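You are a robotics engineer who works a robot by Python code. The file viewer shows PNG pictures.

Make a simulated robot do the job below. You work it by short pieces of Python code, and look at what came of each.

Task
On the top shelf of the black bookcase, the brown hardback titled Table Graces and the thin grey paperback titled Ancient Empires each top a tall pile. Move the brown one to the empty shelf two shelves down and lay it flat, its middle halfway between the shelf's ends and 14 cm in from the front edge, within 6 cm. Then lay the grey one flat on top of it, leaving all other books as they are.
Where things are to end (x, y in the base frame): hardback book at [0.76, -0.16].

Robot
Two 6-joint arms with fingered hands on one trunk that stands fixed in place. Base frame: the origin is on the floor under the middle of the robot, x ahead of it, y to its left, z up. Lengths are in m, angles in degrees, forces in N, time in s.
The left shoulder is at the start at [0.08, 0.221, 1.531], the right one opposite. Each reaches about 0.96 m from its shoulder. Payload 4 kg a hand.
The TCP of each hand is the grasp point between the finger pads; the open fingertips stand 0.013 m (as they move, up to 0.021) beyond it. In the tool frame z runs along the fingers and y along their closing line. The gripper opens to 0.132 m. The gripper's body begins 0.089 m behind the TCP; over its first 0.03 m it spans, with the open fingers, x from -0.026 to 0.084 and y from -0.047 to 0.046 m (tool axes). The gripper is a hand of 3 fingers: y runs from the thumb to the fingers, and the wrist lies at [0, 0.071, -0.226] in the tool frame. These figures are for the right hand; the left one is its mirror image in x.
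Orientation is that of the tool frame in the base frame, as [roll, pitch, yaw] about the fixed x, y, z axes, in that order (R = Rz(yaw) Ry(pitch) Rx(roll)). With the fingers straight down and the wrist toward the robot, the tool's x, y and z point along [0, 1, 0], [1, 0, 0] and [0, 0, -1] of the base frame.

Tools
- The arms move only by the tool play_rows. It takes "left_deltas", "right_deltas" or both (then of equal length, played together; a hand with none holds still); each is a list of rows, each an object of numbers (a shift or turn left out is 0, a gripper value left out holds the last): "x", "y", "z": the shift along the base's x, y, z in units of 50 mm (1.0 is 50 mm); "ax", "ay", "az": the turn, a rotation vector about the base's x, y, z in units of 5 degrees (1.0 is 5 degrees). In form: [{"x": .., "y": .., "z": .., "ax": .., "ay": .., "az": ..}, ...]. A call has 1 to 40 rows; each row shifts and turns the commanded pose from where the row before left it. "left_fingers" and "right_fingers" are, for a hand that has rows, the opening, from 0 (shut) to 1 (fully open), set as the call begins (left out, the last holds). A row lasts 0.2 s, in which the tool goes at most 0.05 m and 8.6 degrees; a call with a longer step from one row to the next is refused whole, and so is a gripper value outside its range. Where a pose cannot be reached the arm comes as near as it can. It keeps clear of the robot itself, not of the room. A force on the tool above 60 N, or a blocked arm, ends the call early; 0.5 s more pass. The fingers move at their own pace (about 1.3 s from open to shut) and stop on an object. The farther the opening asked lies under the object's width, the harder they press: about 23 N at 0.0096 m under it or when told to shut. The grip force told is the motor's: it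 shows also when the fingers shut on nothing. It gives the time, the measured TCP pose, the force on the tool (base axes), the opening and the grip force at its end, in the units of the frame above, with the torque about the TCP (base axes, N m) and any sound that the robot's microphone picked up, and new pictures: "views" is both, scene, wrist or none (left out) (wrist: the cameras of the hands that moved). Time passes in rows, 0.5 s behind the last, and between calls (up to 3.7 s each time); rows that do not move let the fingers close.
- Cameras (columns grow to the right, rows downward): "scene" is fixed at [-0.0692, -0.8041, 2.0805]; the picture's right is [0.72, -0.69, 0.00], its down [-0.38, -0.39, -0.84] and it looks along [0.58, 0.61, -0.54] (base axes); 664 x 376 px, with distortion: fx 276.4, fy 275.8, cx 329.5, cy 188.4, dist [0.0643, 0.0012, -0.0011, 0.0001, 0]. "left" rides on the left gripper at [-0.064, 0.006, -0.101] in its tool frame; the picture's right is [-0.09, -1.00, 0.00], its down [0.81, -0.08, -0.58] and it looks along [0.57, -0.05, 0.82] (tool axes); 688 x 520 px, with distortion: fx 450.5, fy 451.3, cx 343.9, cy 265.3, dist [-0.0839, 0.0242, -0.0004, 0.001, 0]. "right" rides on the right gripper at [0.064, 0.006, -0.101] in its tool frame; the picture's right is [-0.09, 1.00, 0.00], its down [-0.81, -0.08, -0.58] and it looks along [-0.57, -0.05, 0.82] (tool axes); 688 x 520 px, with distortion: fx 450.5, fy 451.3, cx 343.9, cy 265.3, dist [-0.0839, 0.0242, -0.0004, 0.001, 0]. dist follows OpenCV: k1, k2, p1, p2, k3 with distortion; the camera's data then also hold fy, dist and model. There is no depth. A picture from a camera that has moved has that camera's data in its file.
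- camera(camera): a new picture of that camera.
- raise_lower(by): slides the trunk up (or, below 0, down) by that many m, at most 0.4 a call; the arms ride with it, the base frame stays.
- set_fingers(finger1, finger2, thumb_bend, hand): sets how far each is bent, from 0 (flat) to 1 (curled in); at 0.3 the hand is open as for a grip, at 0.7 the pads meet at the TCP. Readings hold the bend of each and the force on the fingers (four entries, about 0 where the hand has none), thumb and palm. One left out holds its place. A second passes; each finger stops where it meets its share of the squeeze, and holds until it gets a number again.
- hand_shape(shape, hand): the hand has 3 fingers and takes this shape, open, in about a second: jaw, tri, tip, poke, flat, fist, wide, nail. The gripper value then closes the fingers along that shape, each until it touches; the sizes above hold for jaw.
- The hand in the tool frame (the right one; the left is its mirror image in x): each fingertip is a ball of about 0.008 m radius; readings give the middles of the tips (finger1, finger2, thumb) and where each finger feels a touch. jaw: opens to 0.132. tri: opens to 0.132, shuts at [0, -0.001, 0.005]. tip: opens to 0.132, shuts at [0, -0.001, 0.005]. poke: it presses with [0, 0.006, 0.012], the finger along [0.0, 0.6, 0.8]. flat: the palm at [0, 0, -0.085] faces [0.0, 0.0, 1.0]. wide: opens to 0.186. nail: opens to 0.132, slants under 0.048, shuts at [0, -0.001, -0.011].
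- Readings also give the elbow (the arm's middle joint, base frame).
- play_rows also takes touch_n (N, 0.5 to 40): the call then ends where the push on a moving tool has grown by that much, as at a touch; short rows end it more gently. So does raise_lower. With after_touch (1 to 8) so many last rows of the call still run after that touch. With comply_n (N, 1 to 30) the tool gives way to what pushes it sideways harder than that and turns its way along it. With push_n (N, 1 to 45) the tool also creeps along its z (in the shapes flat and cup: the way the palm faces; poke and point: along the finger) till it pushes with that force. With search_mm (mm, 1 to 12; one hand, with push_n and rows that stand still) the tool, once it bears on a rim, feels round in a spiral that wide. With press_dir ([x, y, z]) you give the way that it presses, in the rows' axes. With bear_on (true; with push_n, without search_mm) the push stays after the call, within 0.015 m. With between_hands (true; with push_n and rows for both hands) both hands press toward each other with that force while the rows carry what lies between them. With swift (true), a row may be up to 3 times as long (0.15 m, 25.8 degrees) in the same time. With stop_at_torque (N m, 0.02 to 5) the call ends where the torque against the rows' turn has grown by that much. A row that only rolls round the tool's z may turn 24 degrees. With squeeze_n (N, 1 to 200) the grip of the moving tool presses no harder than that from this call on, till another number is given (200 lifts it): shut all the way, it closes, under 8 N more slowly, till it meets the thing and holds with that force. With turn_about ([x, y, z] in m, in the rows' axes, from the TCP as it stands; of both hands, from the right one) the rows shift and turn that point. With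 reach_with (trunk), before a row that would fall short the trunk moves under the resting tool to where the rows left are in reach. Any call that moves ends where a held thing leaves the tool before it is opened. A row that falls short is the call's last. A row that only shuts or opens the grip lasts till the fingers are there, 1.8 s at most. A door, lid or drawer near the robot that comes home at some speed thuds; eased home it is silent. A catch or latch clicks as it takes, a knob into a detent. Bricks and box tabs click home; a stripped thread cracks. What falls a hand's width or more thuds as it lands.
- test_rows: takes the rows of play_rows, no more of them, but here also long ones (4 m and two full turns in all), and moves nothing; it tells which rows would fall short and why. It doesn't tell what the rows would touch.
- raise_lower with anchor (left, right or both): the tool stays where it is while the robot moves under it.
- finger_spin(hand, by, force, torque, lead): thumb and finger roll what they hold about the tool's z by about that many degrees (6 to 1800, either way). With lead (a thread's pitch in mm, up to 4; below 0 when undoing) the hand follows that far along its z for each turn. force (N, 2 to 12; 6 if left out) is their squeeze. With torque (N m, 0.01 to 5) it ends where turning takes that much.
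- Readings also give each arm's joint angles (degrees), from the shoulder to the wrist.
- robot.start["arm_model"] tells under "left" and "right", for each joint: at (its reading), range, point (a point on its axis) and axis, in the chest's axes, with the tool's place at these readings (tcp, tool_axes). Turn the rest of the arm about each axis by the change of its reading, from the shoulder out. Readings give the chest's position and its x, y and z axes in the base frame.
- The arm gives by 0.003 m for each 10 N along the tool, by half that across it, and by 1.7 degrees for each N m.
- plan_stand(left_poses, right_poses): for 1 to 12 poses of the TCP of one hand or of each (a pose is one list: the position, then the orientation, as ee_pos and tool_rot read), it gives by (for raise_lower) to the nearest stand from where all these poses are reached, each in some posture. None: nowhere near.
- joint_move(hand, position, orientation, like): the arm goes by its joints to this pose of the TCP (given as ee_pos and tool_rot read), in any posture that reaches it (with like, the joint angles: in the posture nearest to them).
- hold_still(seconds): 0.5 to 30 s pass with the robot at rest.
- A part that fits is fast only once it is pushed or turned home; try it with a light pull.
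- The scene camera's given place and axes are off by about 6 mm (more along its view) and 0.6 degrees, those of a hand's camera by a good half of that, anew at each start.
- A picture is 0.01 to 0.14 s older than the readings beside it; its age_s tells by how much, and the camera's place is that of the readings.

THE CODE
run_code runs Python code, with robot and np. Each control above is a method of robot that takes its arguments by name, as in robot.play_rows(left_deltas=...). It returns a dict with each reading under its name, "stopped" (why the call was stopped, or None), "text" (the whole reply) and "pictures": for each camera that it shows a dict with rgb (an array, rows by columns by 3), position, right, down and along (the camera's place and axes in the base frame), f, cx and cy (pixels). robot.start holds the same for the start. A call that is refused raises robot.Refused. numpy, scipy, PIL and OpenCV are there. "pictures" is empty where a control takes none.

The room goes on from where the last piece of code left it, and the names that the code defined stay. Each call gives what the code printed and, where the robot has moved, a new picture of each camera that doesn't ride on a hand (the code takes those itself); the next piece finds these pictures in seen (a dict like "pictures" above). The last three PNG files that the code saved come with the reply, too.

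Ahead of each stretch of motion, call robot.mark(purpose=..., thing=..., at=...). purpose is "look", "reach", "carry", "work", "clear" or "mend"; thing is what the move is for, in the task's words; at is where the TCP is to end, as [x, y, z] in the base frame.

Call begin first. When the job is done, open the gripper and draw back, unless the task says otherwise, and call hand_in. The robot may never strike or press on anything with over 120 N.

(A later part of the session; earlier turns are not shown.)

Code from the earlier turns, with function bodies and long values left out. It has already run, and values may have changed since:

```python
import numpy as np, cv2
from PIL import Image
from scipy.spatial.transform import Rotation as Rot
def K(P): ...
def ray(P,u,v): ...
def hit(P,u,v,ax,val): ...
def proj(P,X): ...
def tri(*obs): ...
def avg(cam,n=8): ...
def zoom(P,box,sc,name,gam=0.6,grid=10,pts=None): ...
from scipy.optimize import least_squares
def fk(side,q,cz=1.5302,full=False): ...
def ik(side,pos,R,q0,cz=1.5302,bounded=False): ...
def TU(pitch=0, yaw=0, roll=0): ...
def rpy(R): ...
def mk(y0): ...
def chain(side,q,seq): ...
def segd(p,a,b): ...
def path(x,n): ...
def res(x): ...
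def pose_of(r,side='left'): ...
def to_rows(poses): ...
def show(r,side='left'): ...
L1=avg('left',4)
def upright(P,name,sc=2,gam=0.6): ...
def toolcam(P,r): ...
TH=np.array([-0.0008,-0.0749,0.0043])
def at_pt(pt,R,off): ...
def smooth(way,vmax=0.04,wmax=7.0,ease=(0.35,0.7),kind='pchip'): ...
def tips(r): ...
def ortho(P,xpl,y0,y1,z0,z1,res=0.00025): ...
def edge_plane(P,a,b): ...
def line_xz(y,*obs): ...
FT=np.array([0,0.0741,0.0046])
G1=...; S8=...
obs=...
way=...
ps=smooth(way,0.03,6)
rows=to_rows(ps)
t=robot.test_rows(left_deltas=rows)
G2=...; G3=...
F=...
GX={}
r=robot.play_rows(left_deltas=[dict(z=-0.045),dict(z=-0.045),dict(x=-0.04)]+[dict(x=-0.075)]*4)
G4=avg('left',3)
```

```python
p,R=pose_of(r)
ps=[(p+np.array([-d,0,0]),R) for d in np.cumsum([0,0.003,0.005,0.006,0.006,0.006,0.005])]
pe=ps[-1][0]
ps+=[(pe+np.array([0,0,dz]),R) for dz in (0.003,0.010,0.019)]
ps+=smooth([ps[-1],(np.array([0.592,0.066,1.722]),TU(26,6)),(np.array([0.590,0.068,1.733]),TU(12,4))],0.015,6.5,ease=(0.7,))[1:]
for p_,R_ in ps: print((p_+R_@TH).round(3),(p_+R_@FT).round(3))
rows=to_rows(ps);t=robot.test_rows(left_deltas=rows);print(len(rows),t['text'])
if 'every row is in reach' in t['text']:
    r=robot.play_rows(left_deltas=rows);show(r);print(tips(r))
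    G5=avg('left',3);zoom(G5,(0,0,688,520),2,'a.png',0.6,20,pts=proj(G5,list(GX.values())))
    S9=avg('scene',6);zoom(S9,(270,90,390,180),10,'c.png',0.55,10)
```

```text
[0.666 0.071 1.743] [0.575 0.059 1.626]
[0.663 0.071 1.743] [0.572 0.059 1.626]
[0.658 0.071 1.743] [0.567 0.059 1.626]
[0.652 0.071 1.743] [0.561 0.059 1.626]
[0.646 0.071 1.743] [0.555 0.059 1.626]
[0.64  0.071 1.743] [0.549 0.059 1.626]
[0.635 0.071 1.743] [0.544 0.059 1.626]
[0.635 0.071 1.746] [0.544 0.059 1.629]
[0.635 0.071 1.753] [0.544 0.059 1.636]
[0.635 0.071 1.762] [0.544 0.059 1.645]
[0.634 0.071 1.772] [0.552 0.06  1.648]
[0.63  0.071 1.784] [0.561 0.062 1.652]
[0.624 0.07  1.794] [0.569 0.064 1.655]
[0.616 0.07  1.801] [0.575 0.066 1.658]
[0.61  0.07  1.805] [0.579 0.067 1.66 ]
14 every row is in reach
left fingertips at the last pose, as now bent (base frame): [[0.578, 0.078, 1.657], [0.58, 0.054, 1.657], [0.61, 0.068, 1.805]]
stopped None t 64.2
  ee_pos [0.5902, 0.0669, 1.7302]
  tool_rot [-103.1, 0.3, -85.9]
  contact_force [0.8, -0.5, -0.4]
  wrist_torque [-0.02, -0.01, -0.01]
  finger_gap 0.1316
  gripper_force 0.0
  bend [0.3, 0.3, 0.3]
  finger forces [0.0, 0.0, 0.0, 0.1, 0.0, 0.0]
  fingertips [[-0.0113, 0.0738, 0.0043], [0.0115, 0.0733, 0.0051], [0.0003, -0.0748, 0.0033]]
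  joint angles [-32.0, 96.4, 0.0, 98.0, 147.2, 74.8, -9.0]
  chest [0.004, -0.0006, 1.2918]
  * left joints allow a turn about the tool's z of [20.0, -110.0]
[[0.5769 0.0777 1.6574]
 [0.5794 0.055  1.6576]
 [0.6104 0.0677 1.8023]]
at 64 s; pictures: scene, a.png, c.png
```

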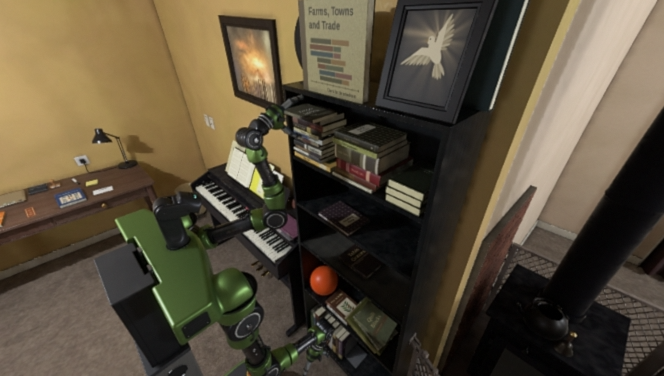

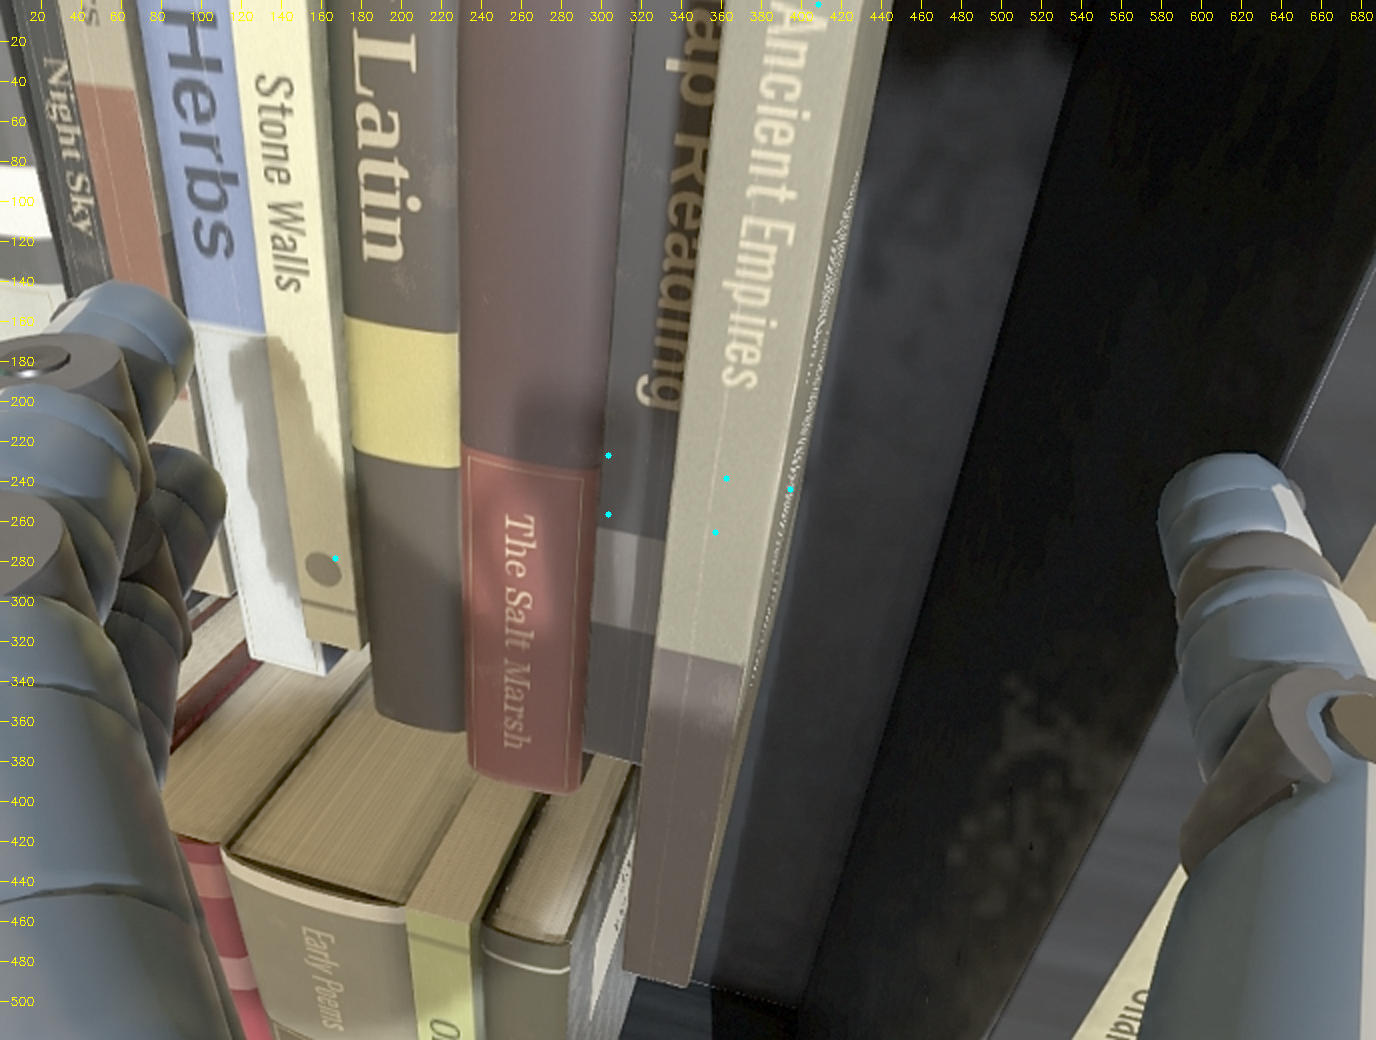

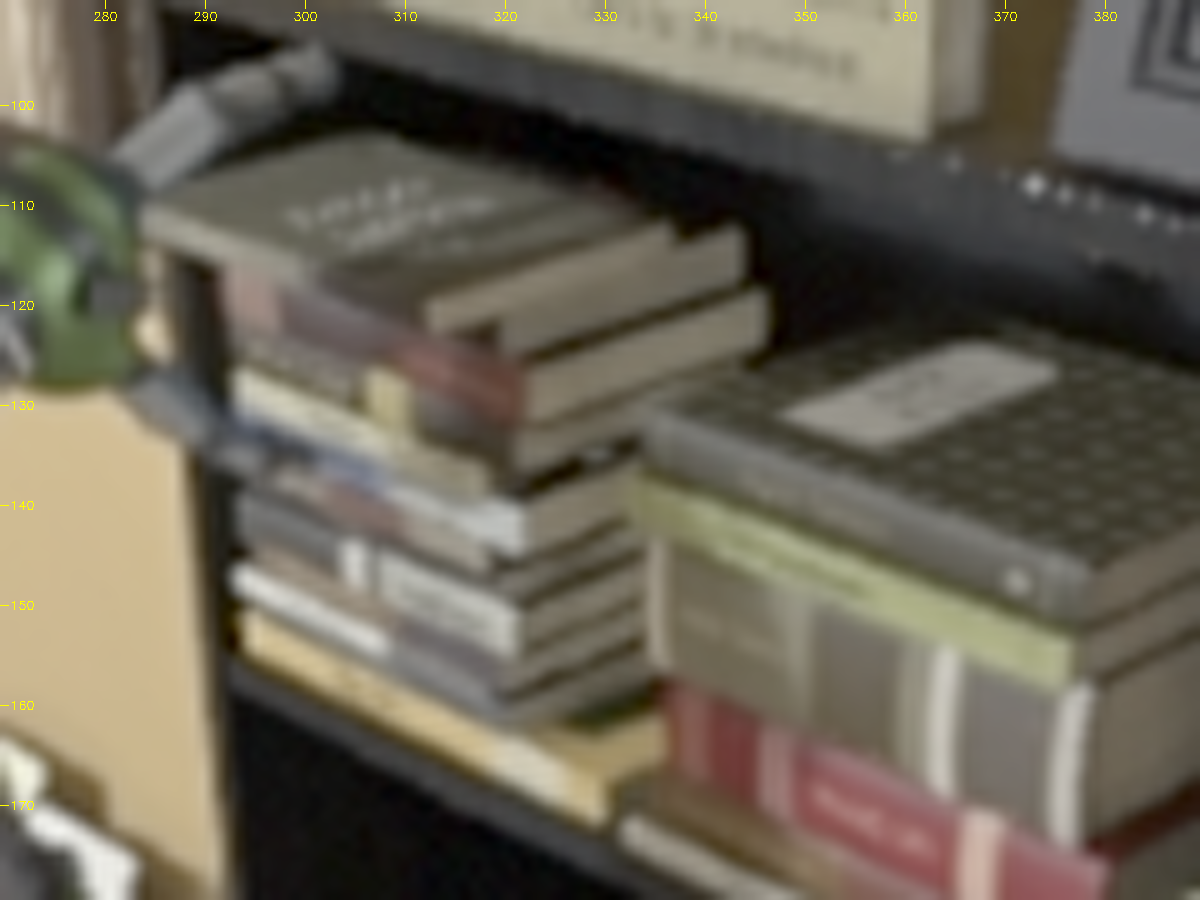

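```python
for x_ in (0.578,0.582,0.586,0.59):
    print(x_,[hit(G5,*uv,0,x_).round(4) for uv in [(328.5,323),(370.5,332),(311,484),(343.5,494),(356,196)]])
print([hit(G1,*uv,0,0.630).round(4) for uv in [(490,24),(404,361),(433,250),(436,181)]])
print([hit(S9,*uv,2,1.733).round(3) for uv in [(283.5,109.7),(312.3,119.7),(337,111.5),(307.3,103)]],[hit(S8,*uv,2,1.733).round(3) for uv in [(291.3,106.5),(321,116.3),(345.2,109.3)]])
robot.mark(purpose='reach',thing='grey paperback Ancient Empires',at=[0.612,0.068,1.735])
rows=to_rows(smooth([pose_of(r),(np.array([0.596,0.068,1.733]),TU(5,3.5)),(np.array([0.612,0.068,1.7345]),TU(0,3))],0.008,4,ease=(0.6,)));t=robot.test_rows(left_deltas=rows);print(len(rows),t['text'])
if 'every row is in reach' in t['text']:
    r=robot.play_rows(left_deltas=rows,left_fingers=0.26);show(r);print(tips(r))
    G6=avg('left',3);zoom(G6,(0,0,688,520),2,'a.png',0.6,20)
```

```text
0.578 [array([0.578 , 0.0494, 1.7301]), array([0.578 , 0.0495, 1.7413]), array([ 0.578 , -0.0225,  1.73  ]), array([ 0.578 , -0.0232,  1.7418]), array([0.578 , 0.0855, 1.7331])]
0.582 [array([0.582 , 0.0462, 1.7294]), array([0.582 , 0.0463, 1.741 ]), array([ 0.582 , -0.0289,  1.7293]), array([ 0.582 , -0.0296,  1.7415]), array([0.582 , 0.0839, 1.7325])]
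0.586 [array([0.586 , 0.043 , 1.7286]), array([0.586 , 0.0431, 1.7408]), array([ 0.586 , -0.0352,  1.7285]), array([ 0.586 , -0.036 ,  1.7413]), array([0.586 , 0.0822, 1.7319])]
0.59 [array([0.59  , 0.0397, 1.7279]), array([0.59  , 0.0399, 1.7405]), array([ 0.59  , -0.0416,  1.7278]), array([ 0.59  , -0.0424,  1.7411]), array([0.59  , 0.0806, 1.7313])]
[array([0.63  , 0.1616, 1.7413]), array([ 0.63  , -0.026 ,  1.7409]), array([0.63  , 0.0483, 1.741 ]), array([0.63  , 0.0854, 1.7337])]
[array([0.571, 0.137, 1.733]), array([ 0.578, -0.034,  1.733]), array([ 0.713, -0.029,  1.733]), array([0.702, 0.143, 1.733])] [array([0.62 , 0.15 , 1.733]), array([ 0.627, -0.028,  1.733]), array([ 0.757, -0.032,  1.733])]
5 every row is in reach
left fingertips at the last pose, as now bent (base frame): [[0.617, 0.08, 1.66], [0.618, 0.056, 1.661], [0.616, 0.069, 1.809]]
stopped None t 65.8
  ee_pos [0.6134, 0.0687, 1.7349]
  tool_rot [-89.9, -0.3, -87.3]
  contact_force [-2.0, -1.0, -0.4]
  wrist_torque [0.02, 0.05, -0.05]
  finger_gap 0.0377
  gripper_force 7.7
  bend [0.58, 0.58, 0.59]
  finger forces [0.1, 1.7, 0.0, 0.0, 0.0, 0.0]
  fingertips [[-0.0118, 0.0278, 0.006], [0.0114, 0.0269, 0.0053], [-0.0002, -0.0286, 0.005]]
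  joint angles [-28.0, 88.6, 0.0, 102.8, 152.8, 59.7, -6.4]
  chest [0.004, -0.0006, 1.2918]
  * left joints allow a turn about the tool's z of [10.0, -130.0]
[[0.6189 0.0806 1.707 ]
 [0.6193 0.0574 1.7081]
 [0.6183 0.0693 1.7635]]
at 66 s; pictures: scene, a.png
```

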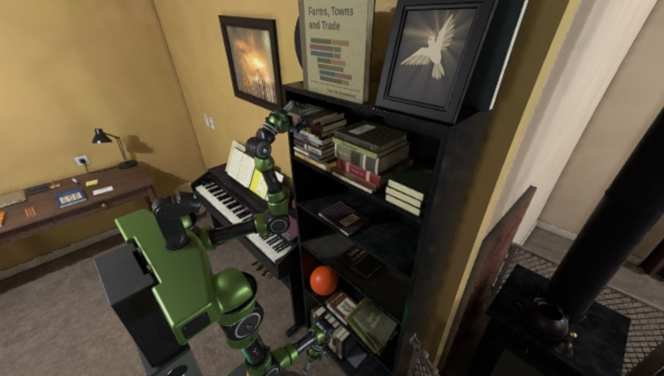

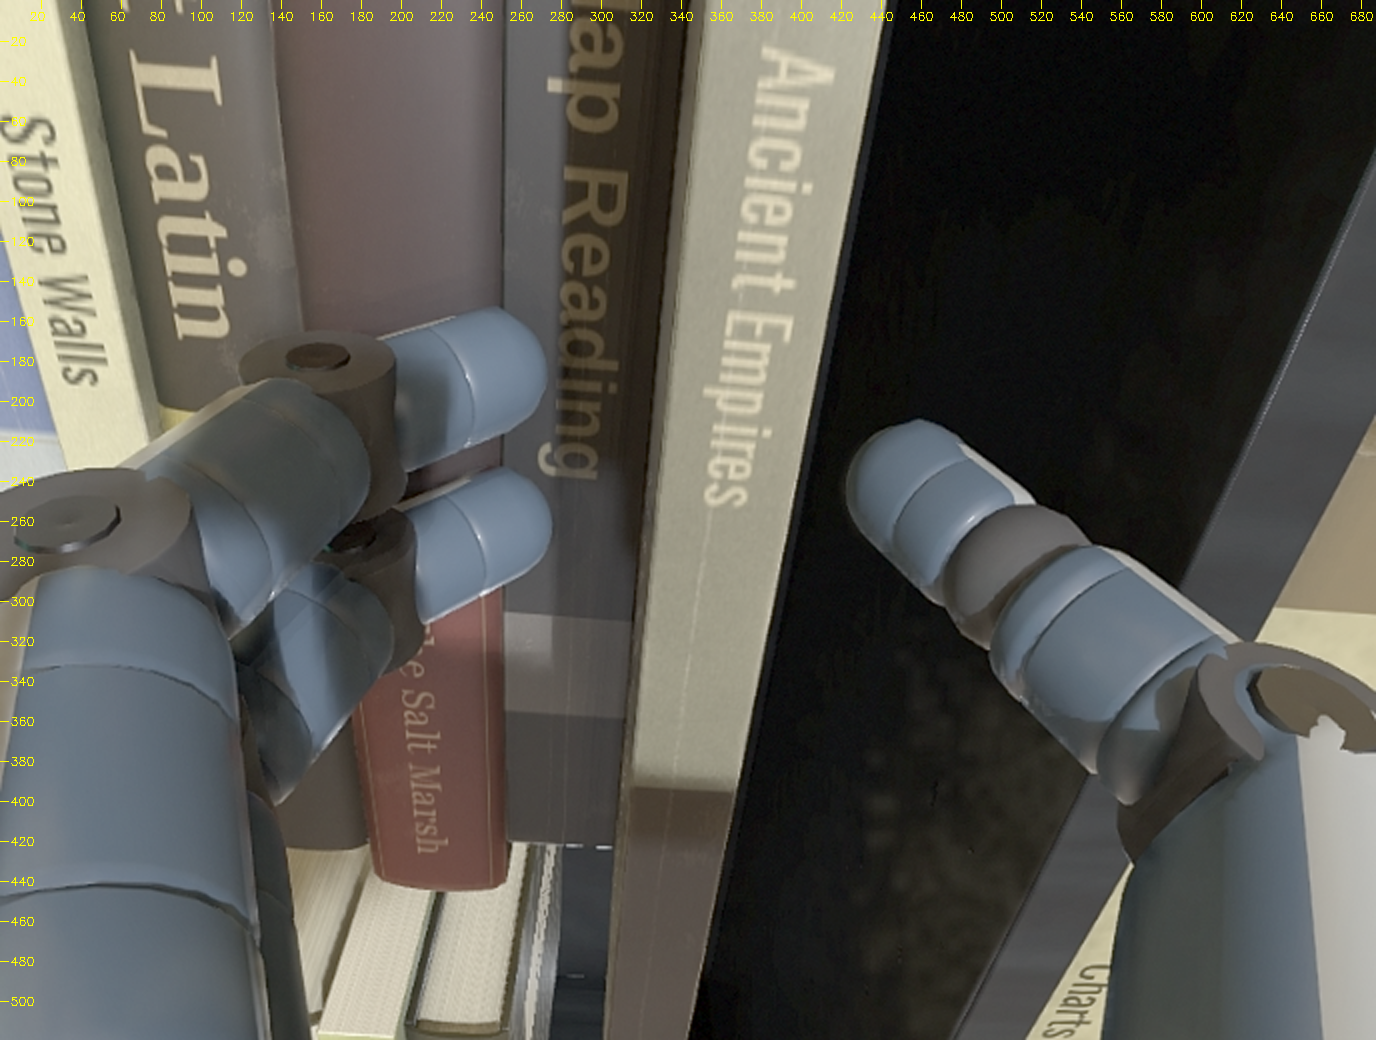

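```python
r=robot.play_rows(left_deltas=[dict(x=-0.06)]);print(r['left_finger forces'],r['left_ee_pos'])
r=robot.play_rows(left_deltas=[dict(x=0)],left_fingers=0.0);show(r);print(tips(r))
rg1=r;G7=avg('left',2)
if 0.005<r['left_finger_gap']<0.014:
    robot.mark(purpose='carry',thing='grey paperback Ancient Empires',at=[0.665,-0.159,1.005])
    r=robot.play_rows(left_deltas=[dict(z=0.06),dict(z=0.10),dict(z=0.10,x=-0.03),dict(z=0.05,x=-0.06)]);show(r);print(tips(r))
G8=avg('left',3)
Image.fromarray((255*(np.hstack([G7['rgb'],G8['rgb']])/255)**0.6).astype(np.uint8)).save('a.png')
S10=avg('scene',5);zoom(S10,(270,90,390,180),10,'c.png',0.55,10)
```

```text
[0.0, 0.1, 0.0, 0.0, 0.0, 0.1] [0.6085, 0.0674, 1.7352]
stopped None t 68.4
  ee_pos [0.6088, 0.0675, 1.7347]
  tool_rot [-90.0, -0.3, -87.1]
  contact_force [0.0, -0.4, -0.9]
  wrist_torque [0.02, 0.08, 0.01]
  finger_gap 0.0095
  gripper_force 23.0
  bend [0.68, 0.68, 0.67]
  finger forces [12.0, 11.9, 0.1, 0.0, 22.0, 0.0]
  fingertips [[-0.0115, 0.0124, 0.0044], [0.0121, 0.0122, 0.0053], [0.0002, -0.0123, 0.0026]]
  joint angles [-28.4, 88.7, 0.0, 103.2, 152.5, 60.2, -6.7]
  chest [0.0042, -0.0005, 1.2918]
  * left joints allow a turn about the tool's z of [10.0, -130.0]
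[[0.6126 0.0791 1.7222]
 [0.6147 0.0556 1.7226]
 [0.6114 0.0675 1.747 ]]
stopped None t 69.5
  ee_pos [0.6053, 0.0687, 1.749]
  tool_rot [-90.0, -0.2, -87.0]
  contact_force [0.2, 0.6, -1.2]
  wrist_torque [0.02, 0.07, -0.03]
  finger_gap 0.0095
  gripper_force 23.5
  bend [0.68, 0.68, 0.67]
  finger forces [12.0, 12.4, 0.1, 0.1, 22.6, 0.1]
  fingertips [[-0.0115, 0.0124, 0.0044], [0.0121, 0.0122, 0.0053], [0.0002, -0.0123, 0.0026]]
  joint angles [-28.8, 91.1, 0.0, 101.4, 152.4, 60.7, -7.1]
  chest [0.0041, -0.0006, 1.2918]
  * left joints allow a turn about the tool's z of [10.0, -130.0]
[[0.6091 0.0804 1.7366]
 [0.6112 0.0569 1.7368]
 [0.6079 0.0687 1.7613]]
at 70 s; pictures: scene, a.png, c.png
```

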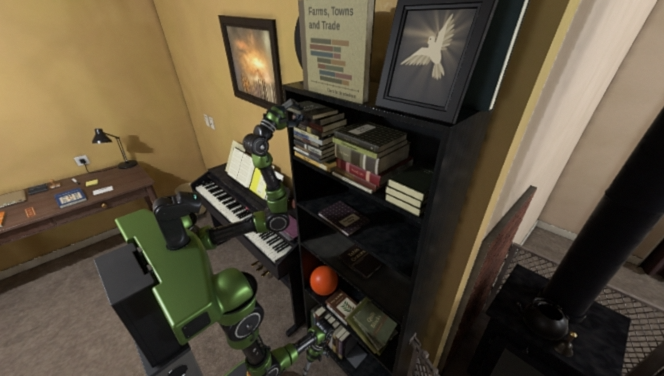

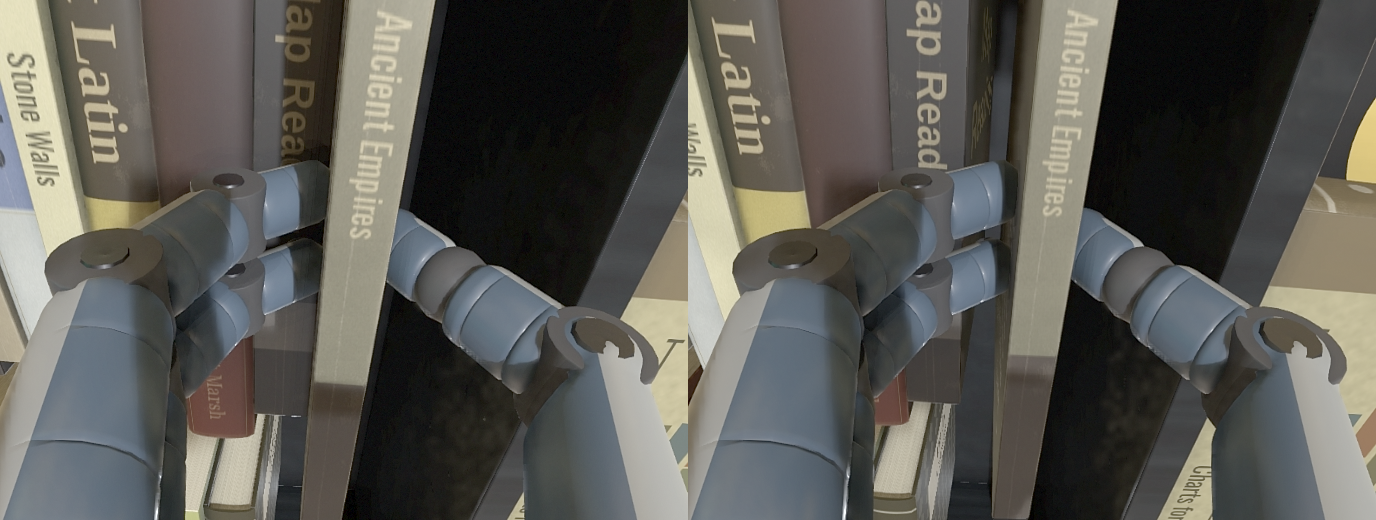

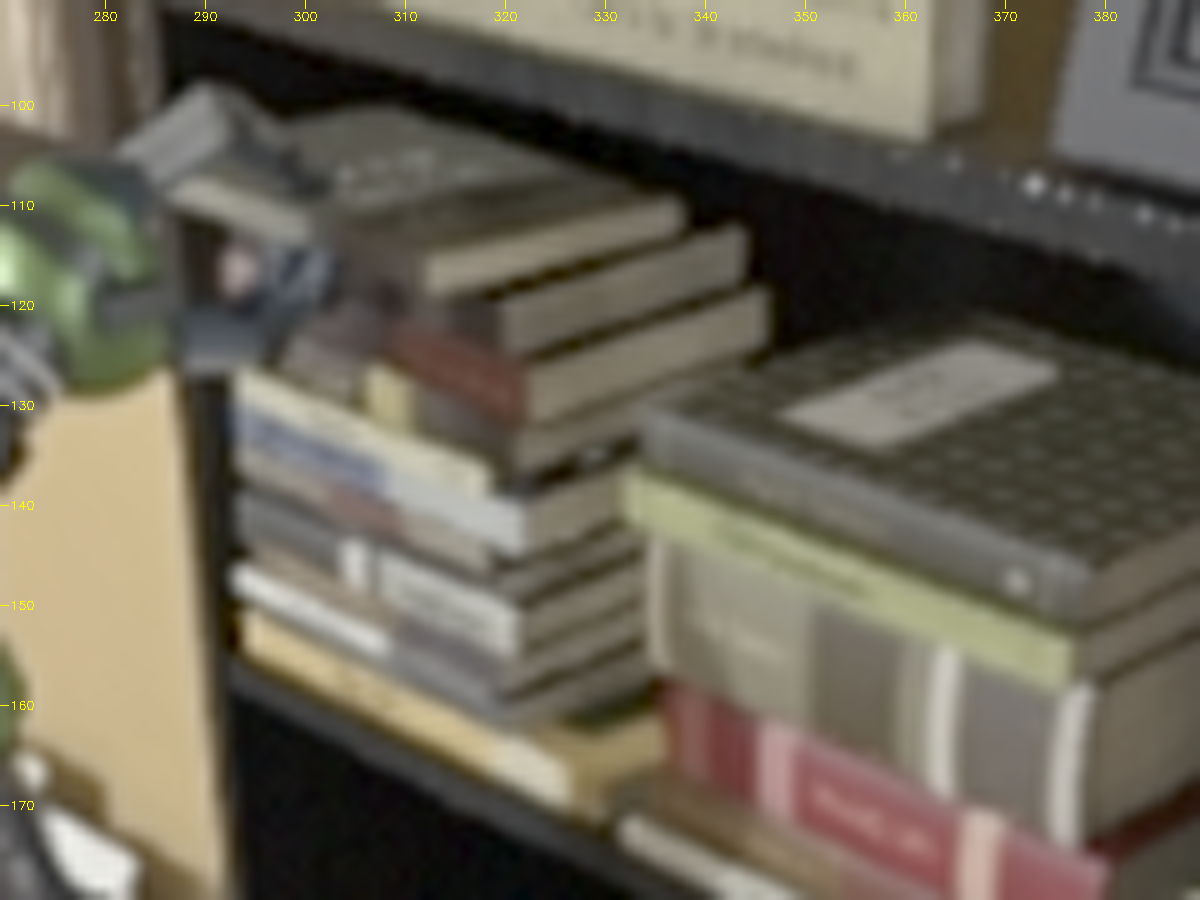

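```python
rg2=r
r=robot.hold_still(seconds=1.0);show(r)
G9=avg('left',3)
def crop(P): return (255*(np.clip(P['rgb'][:,260:480],0,255)/255)**0.6).astype(np.uint8)
Image.fromarray(np.hstack([crop(P_) for P_ in (G6,G7,G8,G9)])).resize((1760,1040),Image.BICUBIC).save('a.png')
```

```text
stopped None t 70.6
  ee_pos [0.6053, 0.0689, 1.749]
  tool_rot [-90.0, -0.4, -87.2]
  contact_force [0.2, -0.2, -2.3]
  wrist_torque [0.02, 0.1, -0.04]
  finger_gap 0.0095
  gripper_force 23.5
  bend [0.68, 0.68, 0.67]
  finger forces [12.1, 12.4, 0.0, 0.0, 22.6, 0.0]
  fingertips [[-0.0115, 0.0124, 0.0044], [0.0121, 0.0122, 0.0053], [0.0002, -0.0123, 0.0026]]
  joint angles [-28.8, 91.1, 0.0, 101.4, 152.4, 60.7, -7.1]
  chest [0.0043, -0.0005, 1.2918]
at 71 s; pictures: scene, a.png
```

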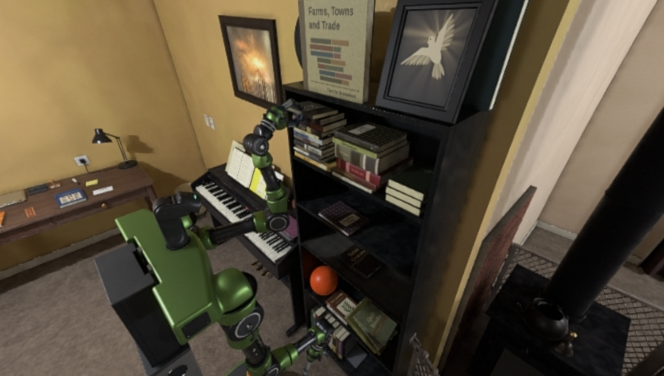

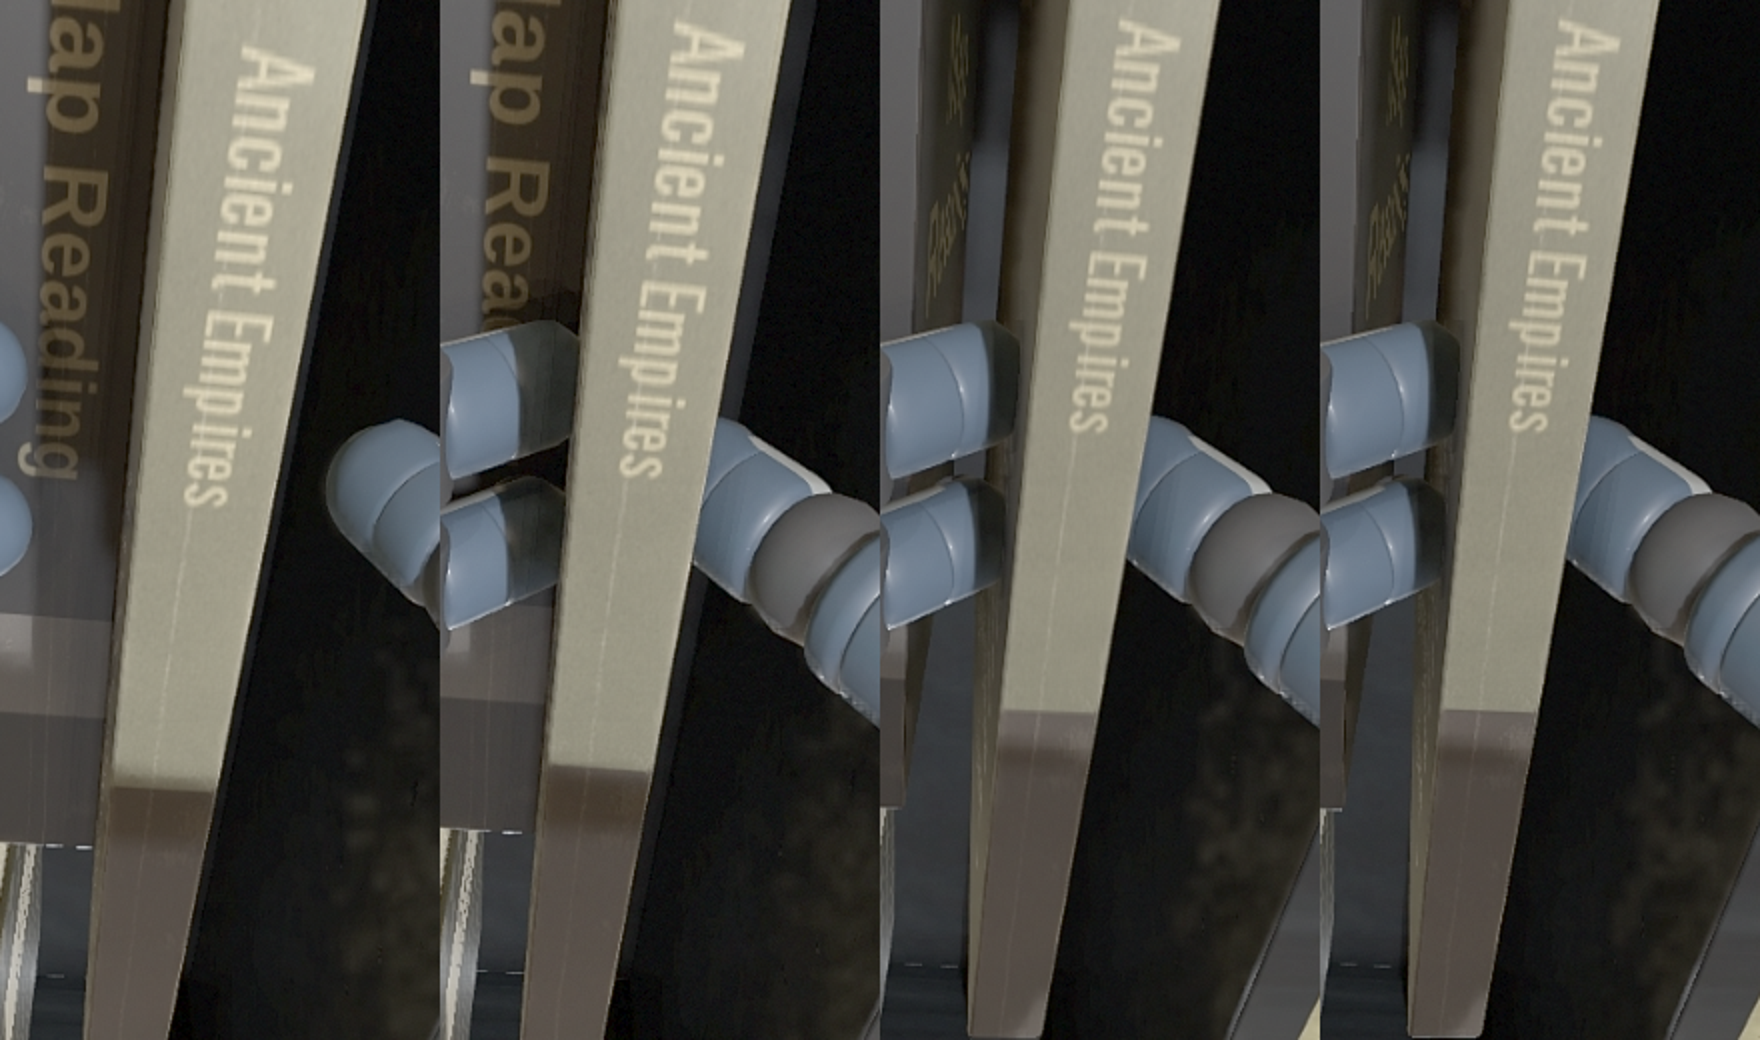

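```python
def spine_fit(P,rr,pts):
    # pts: list of (u,v,s,h): s along the spine from its middle (+ left), h over the underside. fit pose in tool frame
    T=toolcam(P,rr)
    def f(x):
        Rb=Rot.from_euler('yz',[x[3],x[4]]).as_matrix()
        X=np.array([x[:3]+Rb@np.array([-s,-h,0]) for u,v,s,h in pts])
        return (proj(T,X)-np.array([[u,v] for u,v,s,h in pts])).ravel()
    s=least_squares(f,[0,0.006,-0.028,0,0]);return s.x[:3].round(4),np.degrees(s.x[3:]).round(1),np.abs(s.fun).max().round(1)
yc=0.0678
def cp(x,y,k): return (260+(x-440*k)/2-.25,y/2-.25)
print('G6',spine_fit(G6,dict(left_ee_pos=[0.6134,0.0687,1.7349],left_tool_rot=[-89.9,-0.3,-87.3]),[(*cp(243,47,0),0.1245-yc,0.004),(*cp(113,786,0),0.0482-yc,0),(*cp(218,793,0),0.0482-yc,0.012)]))
print('G7',spine_fit(G7,rg1,[(*cp(675,22,1),0.1245-yc,0.004),(*cp(548,766,1),0.0482-yc,0),(*cp(650,771,1),0.0482-yc,0.012)]))
print('G8',spine_fit(G8,rg2,[(*cp(1120,20,2),0.1245-yc,0.004),(*cp(1003,709,2),0.0482-yc,0),(*cp(1095,713,2),0.0482-yc,0.012),(*cp(970,1036,2),-0.026-yc,0),(*cp(1042,1037,2),-0.026-yc,0.012)]))
print([hit(S10,*uv,2,1.7475).round(3) for uv in [(284.3,106.5),(312,115.5),(337.7,109.3),(308.5,100.3)]])
```

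```text
G6 (array([-0.0017,  0.006 , -0.0349]), array([-4.4, -0.2]), np.float64(0.2))
G7 (array([-0.0022,  0.0057, -0.0296]), array([0.2, 0.5]), np.float64(0.5))
G8 (array([-0.0012,  0.0046, -0.0199]), array([4.8, 0.5]), np.float64(1.2))
[array([0.571, 0.129, 1.748]), array([ 0.58 , -0.03 ,  1.748]), array([ 0.701, -0.043,  1.748]), array([0.699, 0.131, 1.748])]
at 71 s; pictures: none, as the robot has not moved
```

```python
way=[pose_of(r),(np.array([0.555,0.064,1.751]),TU(-4,3))]
rows=to_rows(smooth(way,0.018,4,ease=(0.3,0.65)));t=robot.test_rows(left_deltas=rows);print(len(rows),t['text'])
r=robot.play_rows(left_deltas=rows);show(r)
G10=avg('left',3)
Image.fromarray(np.hstack([crop(P_) for P_ in (G7,G9,G10)])).resize((1320,1040),Image.BICUBIC).save('a.png')
```

```text
5 every row is in reach
left fingertips at the last pose, as now bent (base frame): [[0.56, 0.075, 1.74], [0.561, 0.052, 1.74], [0.557, 0.063, 1.764]]
stopped None t 72.1
  ee_pos [0.5544, 0.0635, 1.7509]
  tool_rot [-85.8, 0.2, -86.9]
  contact_force [-0.1, -0.6, -1.6]
  wrist_torque [-0.01, 0.08, 0.04]
  finger_gap 0.0095
  gripper_force 23.1
  bend [0.68, 0.68, 0.67]
  finger forces [12.0, 12.4, 0.0, 0.1, 22.6, 0.0]
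  fingertips [[-0.0115, 0.0124, 0.0044], [0.0121, 0.0122, 0.0053], [0.0002, -0.0123, 0.0026]]
  joint angles [-33.8, 89.7, 0.0, 109.0, 150.7, 61.4, -12.8]
  chest [0.0041, -0.0006, 1.2918]
  * left joints allow a turn about the tool's z of [10.0, -130.0]
at 72 s; pictures: scene, a.png
```

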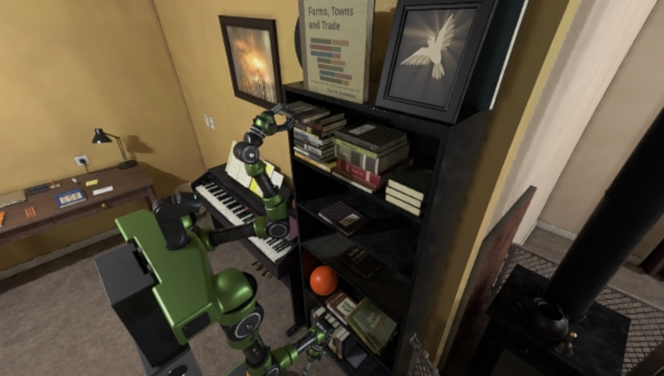

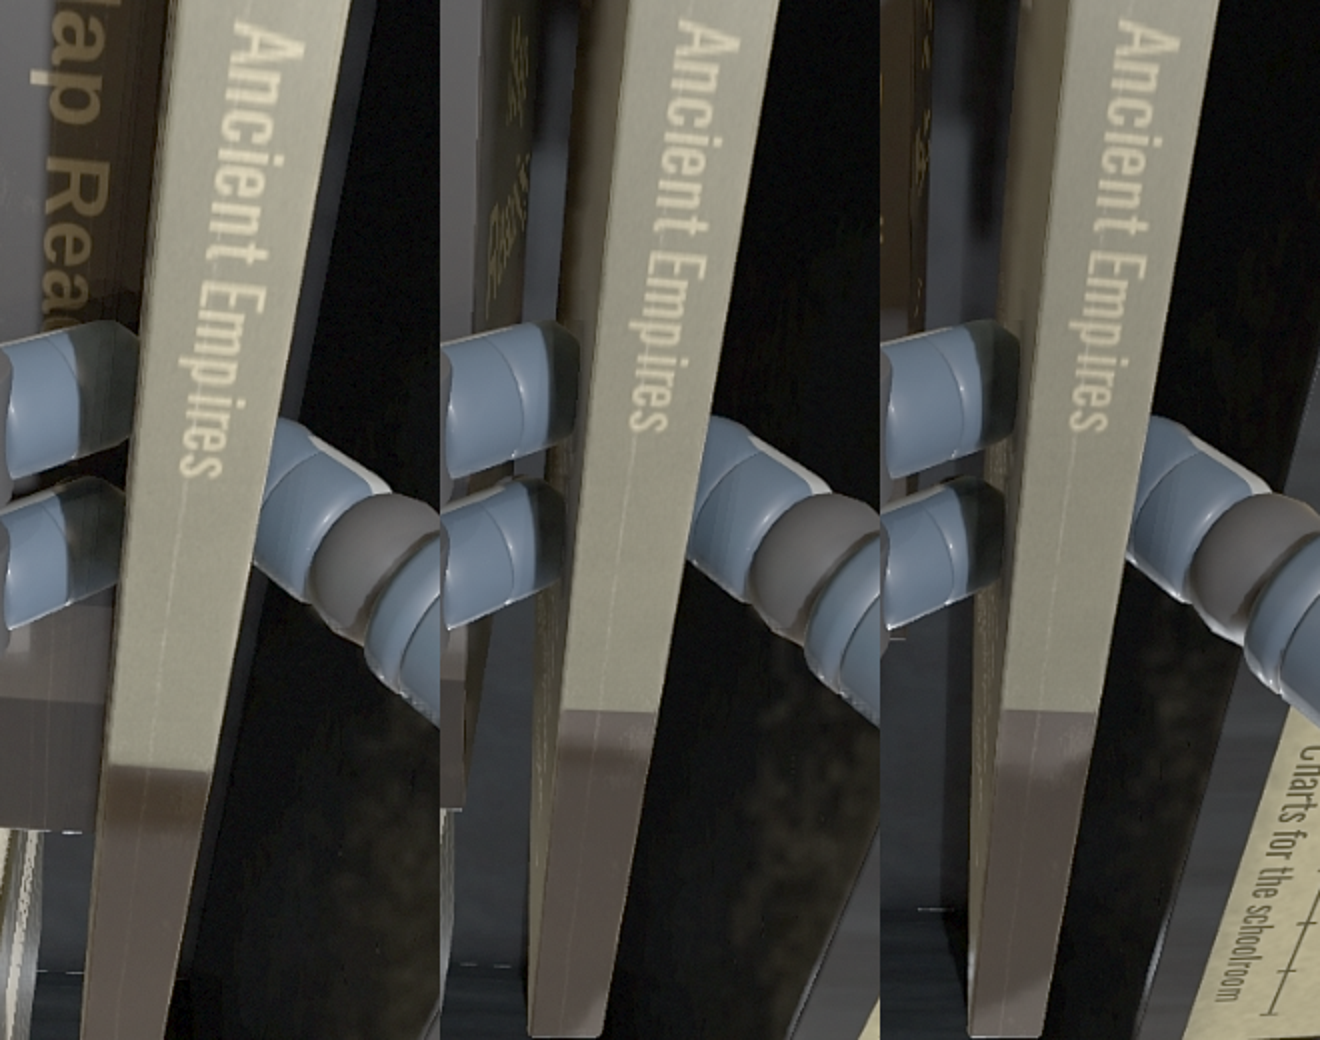

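```python
way=[pose_of(r),(np.array([0.505,0.052,1.745]),TU(-5,2)),(np.array([0.478,0.035,1.705]),TU(-6,1)),(np.array([0.474,0.005,1.63]),TU(-6,0)),(np.array([0.474,-0.075,1.44]),TU(-6,0)),(np.array([0.476,-0.14,1.24]),TU(-3,0)),(np.array([0.485,-0.159,1.14]),TU(1,0)),(np.array([0.505,-0.159,1.10]),TU(4,0))]
ps=smooth(way,0.03,5,ease=(0.2,0.45,0.75))
print([tuple(p.round(3).tolist()) for p,R in ps])
rows=to_rows(ps);t=robot.test_rows(left_deltas=rows);print(len(rows),t['text'])
if 'every row is in reach' in t['text']:
    r=robot.play_rows(left_deltas=rows);show(r)
    G11=avg('left',3);zoom(G11,(0,0,688,520),2,'a.png',0.5,20);rG11=r
    Image.fromarray(np.hstack([crop(P_) for P_ in (G10,G11)])).resize((880,1040),Image.BICUBIC).save('b.png')
    S11=avg('scene',6);zoom(S11,(270,200,410,320),8,'c.png',0.5,10)
```

```text
[(0.554, 0.064, 1.751), (0.549, 0.063, 1.751), (0.536, 0.06, 1.75), (0.515, 0.055, 1.747), (0.492, 0.046, 1.734), (0.479, 0.037, 1.71), (0.476, 0.026, 1.683), (0.474, 0.016, 1.656), (0.474, 0.005, 1.629), (0.474, -0.007, 1.603), (0.474, -0.018, 1.576), (0.474, -0.03, 1.549), (0.474, -0.041, 1.523), (0.474, -0.053, 1.496), (0.474, -0.064, 1.469), (0.474, -0.074, 1.442), (0.474, -0.084, 1.415), (0.474, -0.094, 1.387), (0.474, -0.104, 1.36), (0.475, -0.113, 1.333), (0.475, -0.122, 1.305), (0.475, -0.13, 1.277), (0.476, -0.138, 1.249), (0.477, -0.145, 1.221), (0.478, -0.152, 1.193), (0.481, -0.157, 1.164), (0.486, -0.159, 1.136), (0.495, -0.159, 1.116), (0.502, -0.159, 1.105), (0.505, -0.159, 1.1)]
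29 every row is in reach
left fingertips at the last pose, as now bent (base frame): [[0.509, -0.147, 1.088], [0.509, -0.171, 1.088], [0.509, -0.159, 1.112]]
stopped None t 78.5
  ee_pos [0.5045, -0.1594, 1.0992]
  tool_rot [-93.8, 0.0, -90.0]
  contact_force [0.9, 0.5, -2.3]
  wrist_torque [0.01, 0.1, -0.02]
  finger_gap 0.0095
  gripper_force 22.8
  bend [0.68, 0.68, 0.67]
  finger forces [11.6, 12.6, 0.0, 0.0, 22.2, 0.0]
  fingertips [[-0.0115, 0.0124, 0.0044], [0.0121, 0.0122, 0.0053], [0.0002, -0.0123, 0.0026]]
  joint angles [-63.0, 9.8, 0.0, 106.0, 62.4, 54.3, 82.3]
  chest [0.0021, -0.0001, 1.293]
  * left joints allow a turn about the tool's z of [40.0, -120.0]
at 79 s; pictures: scene, a.png, b.png, c.png
```

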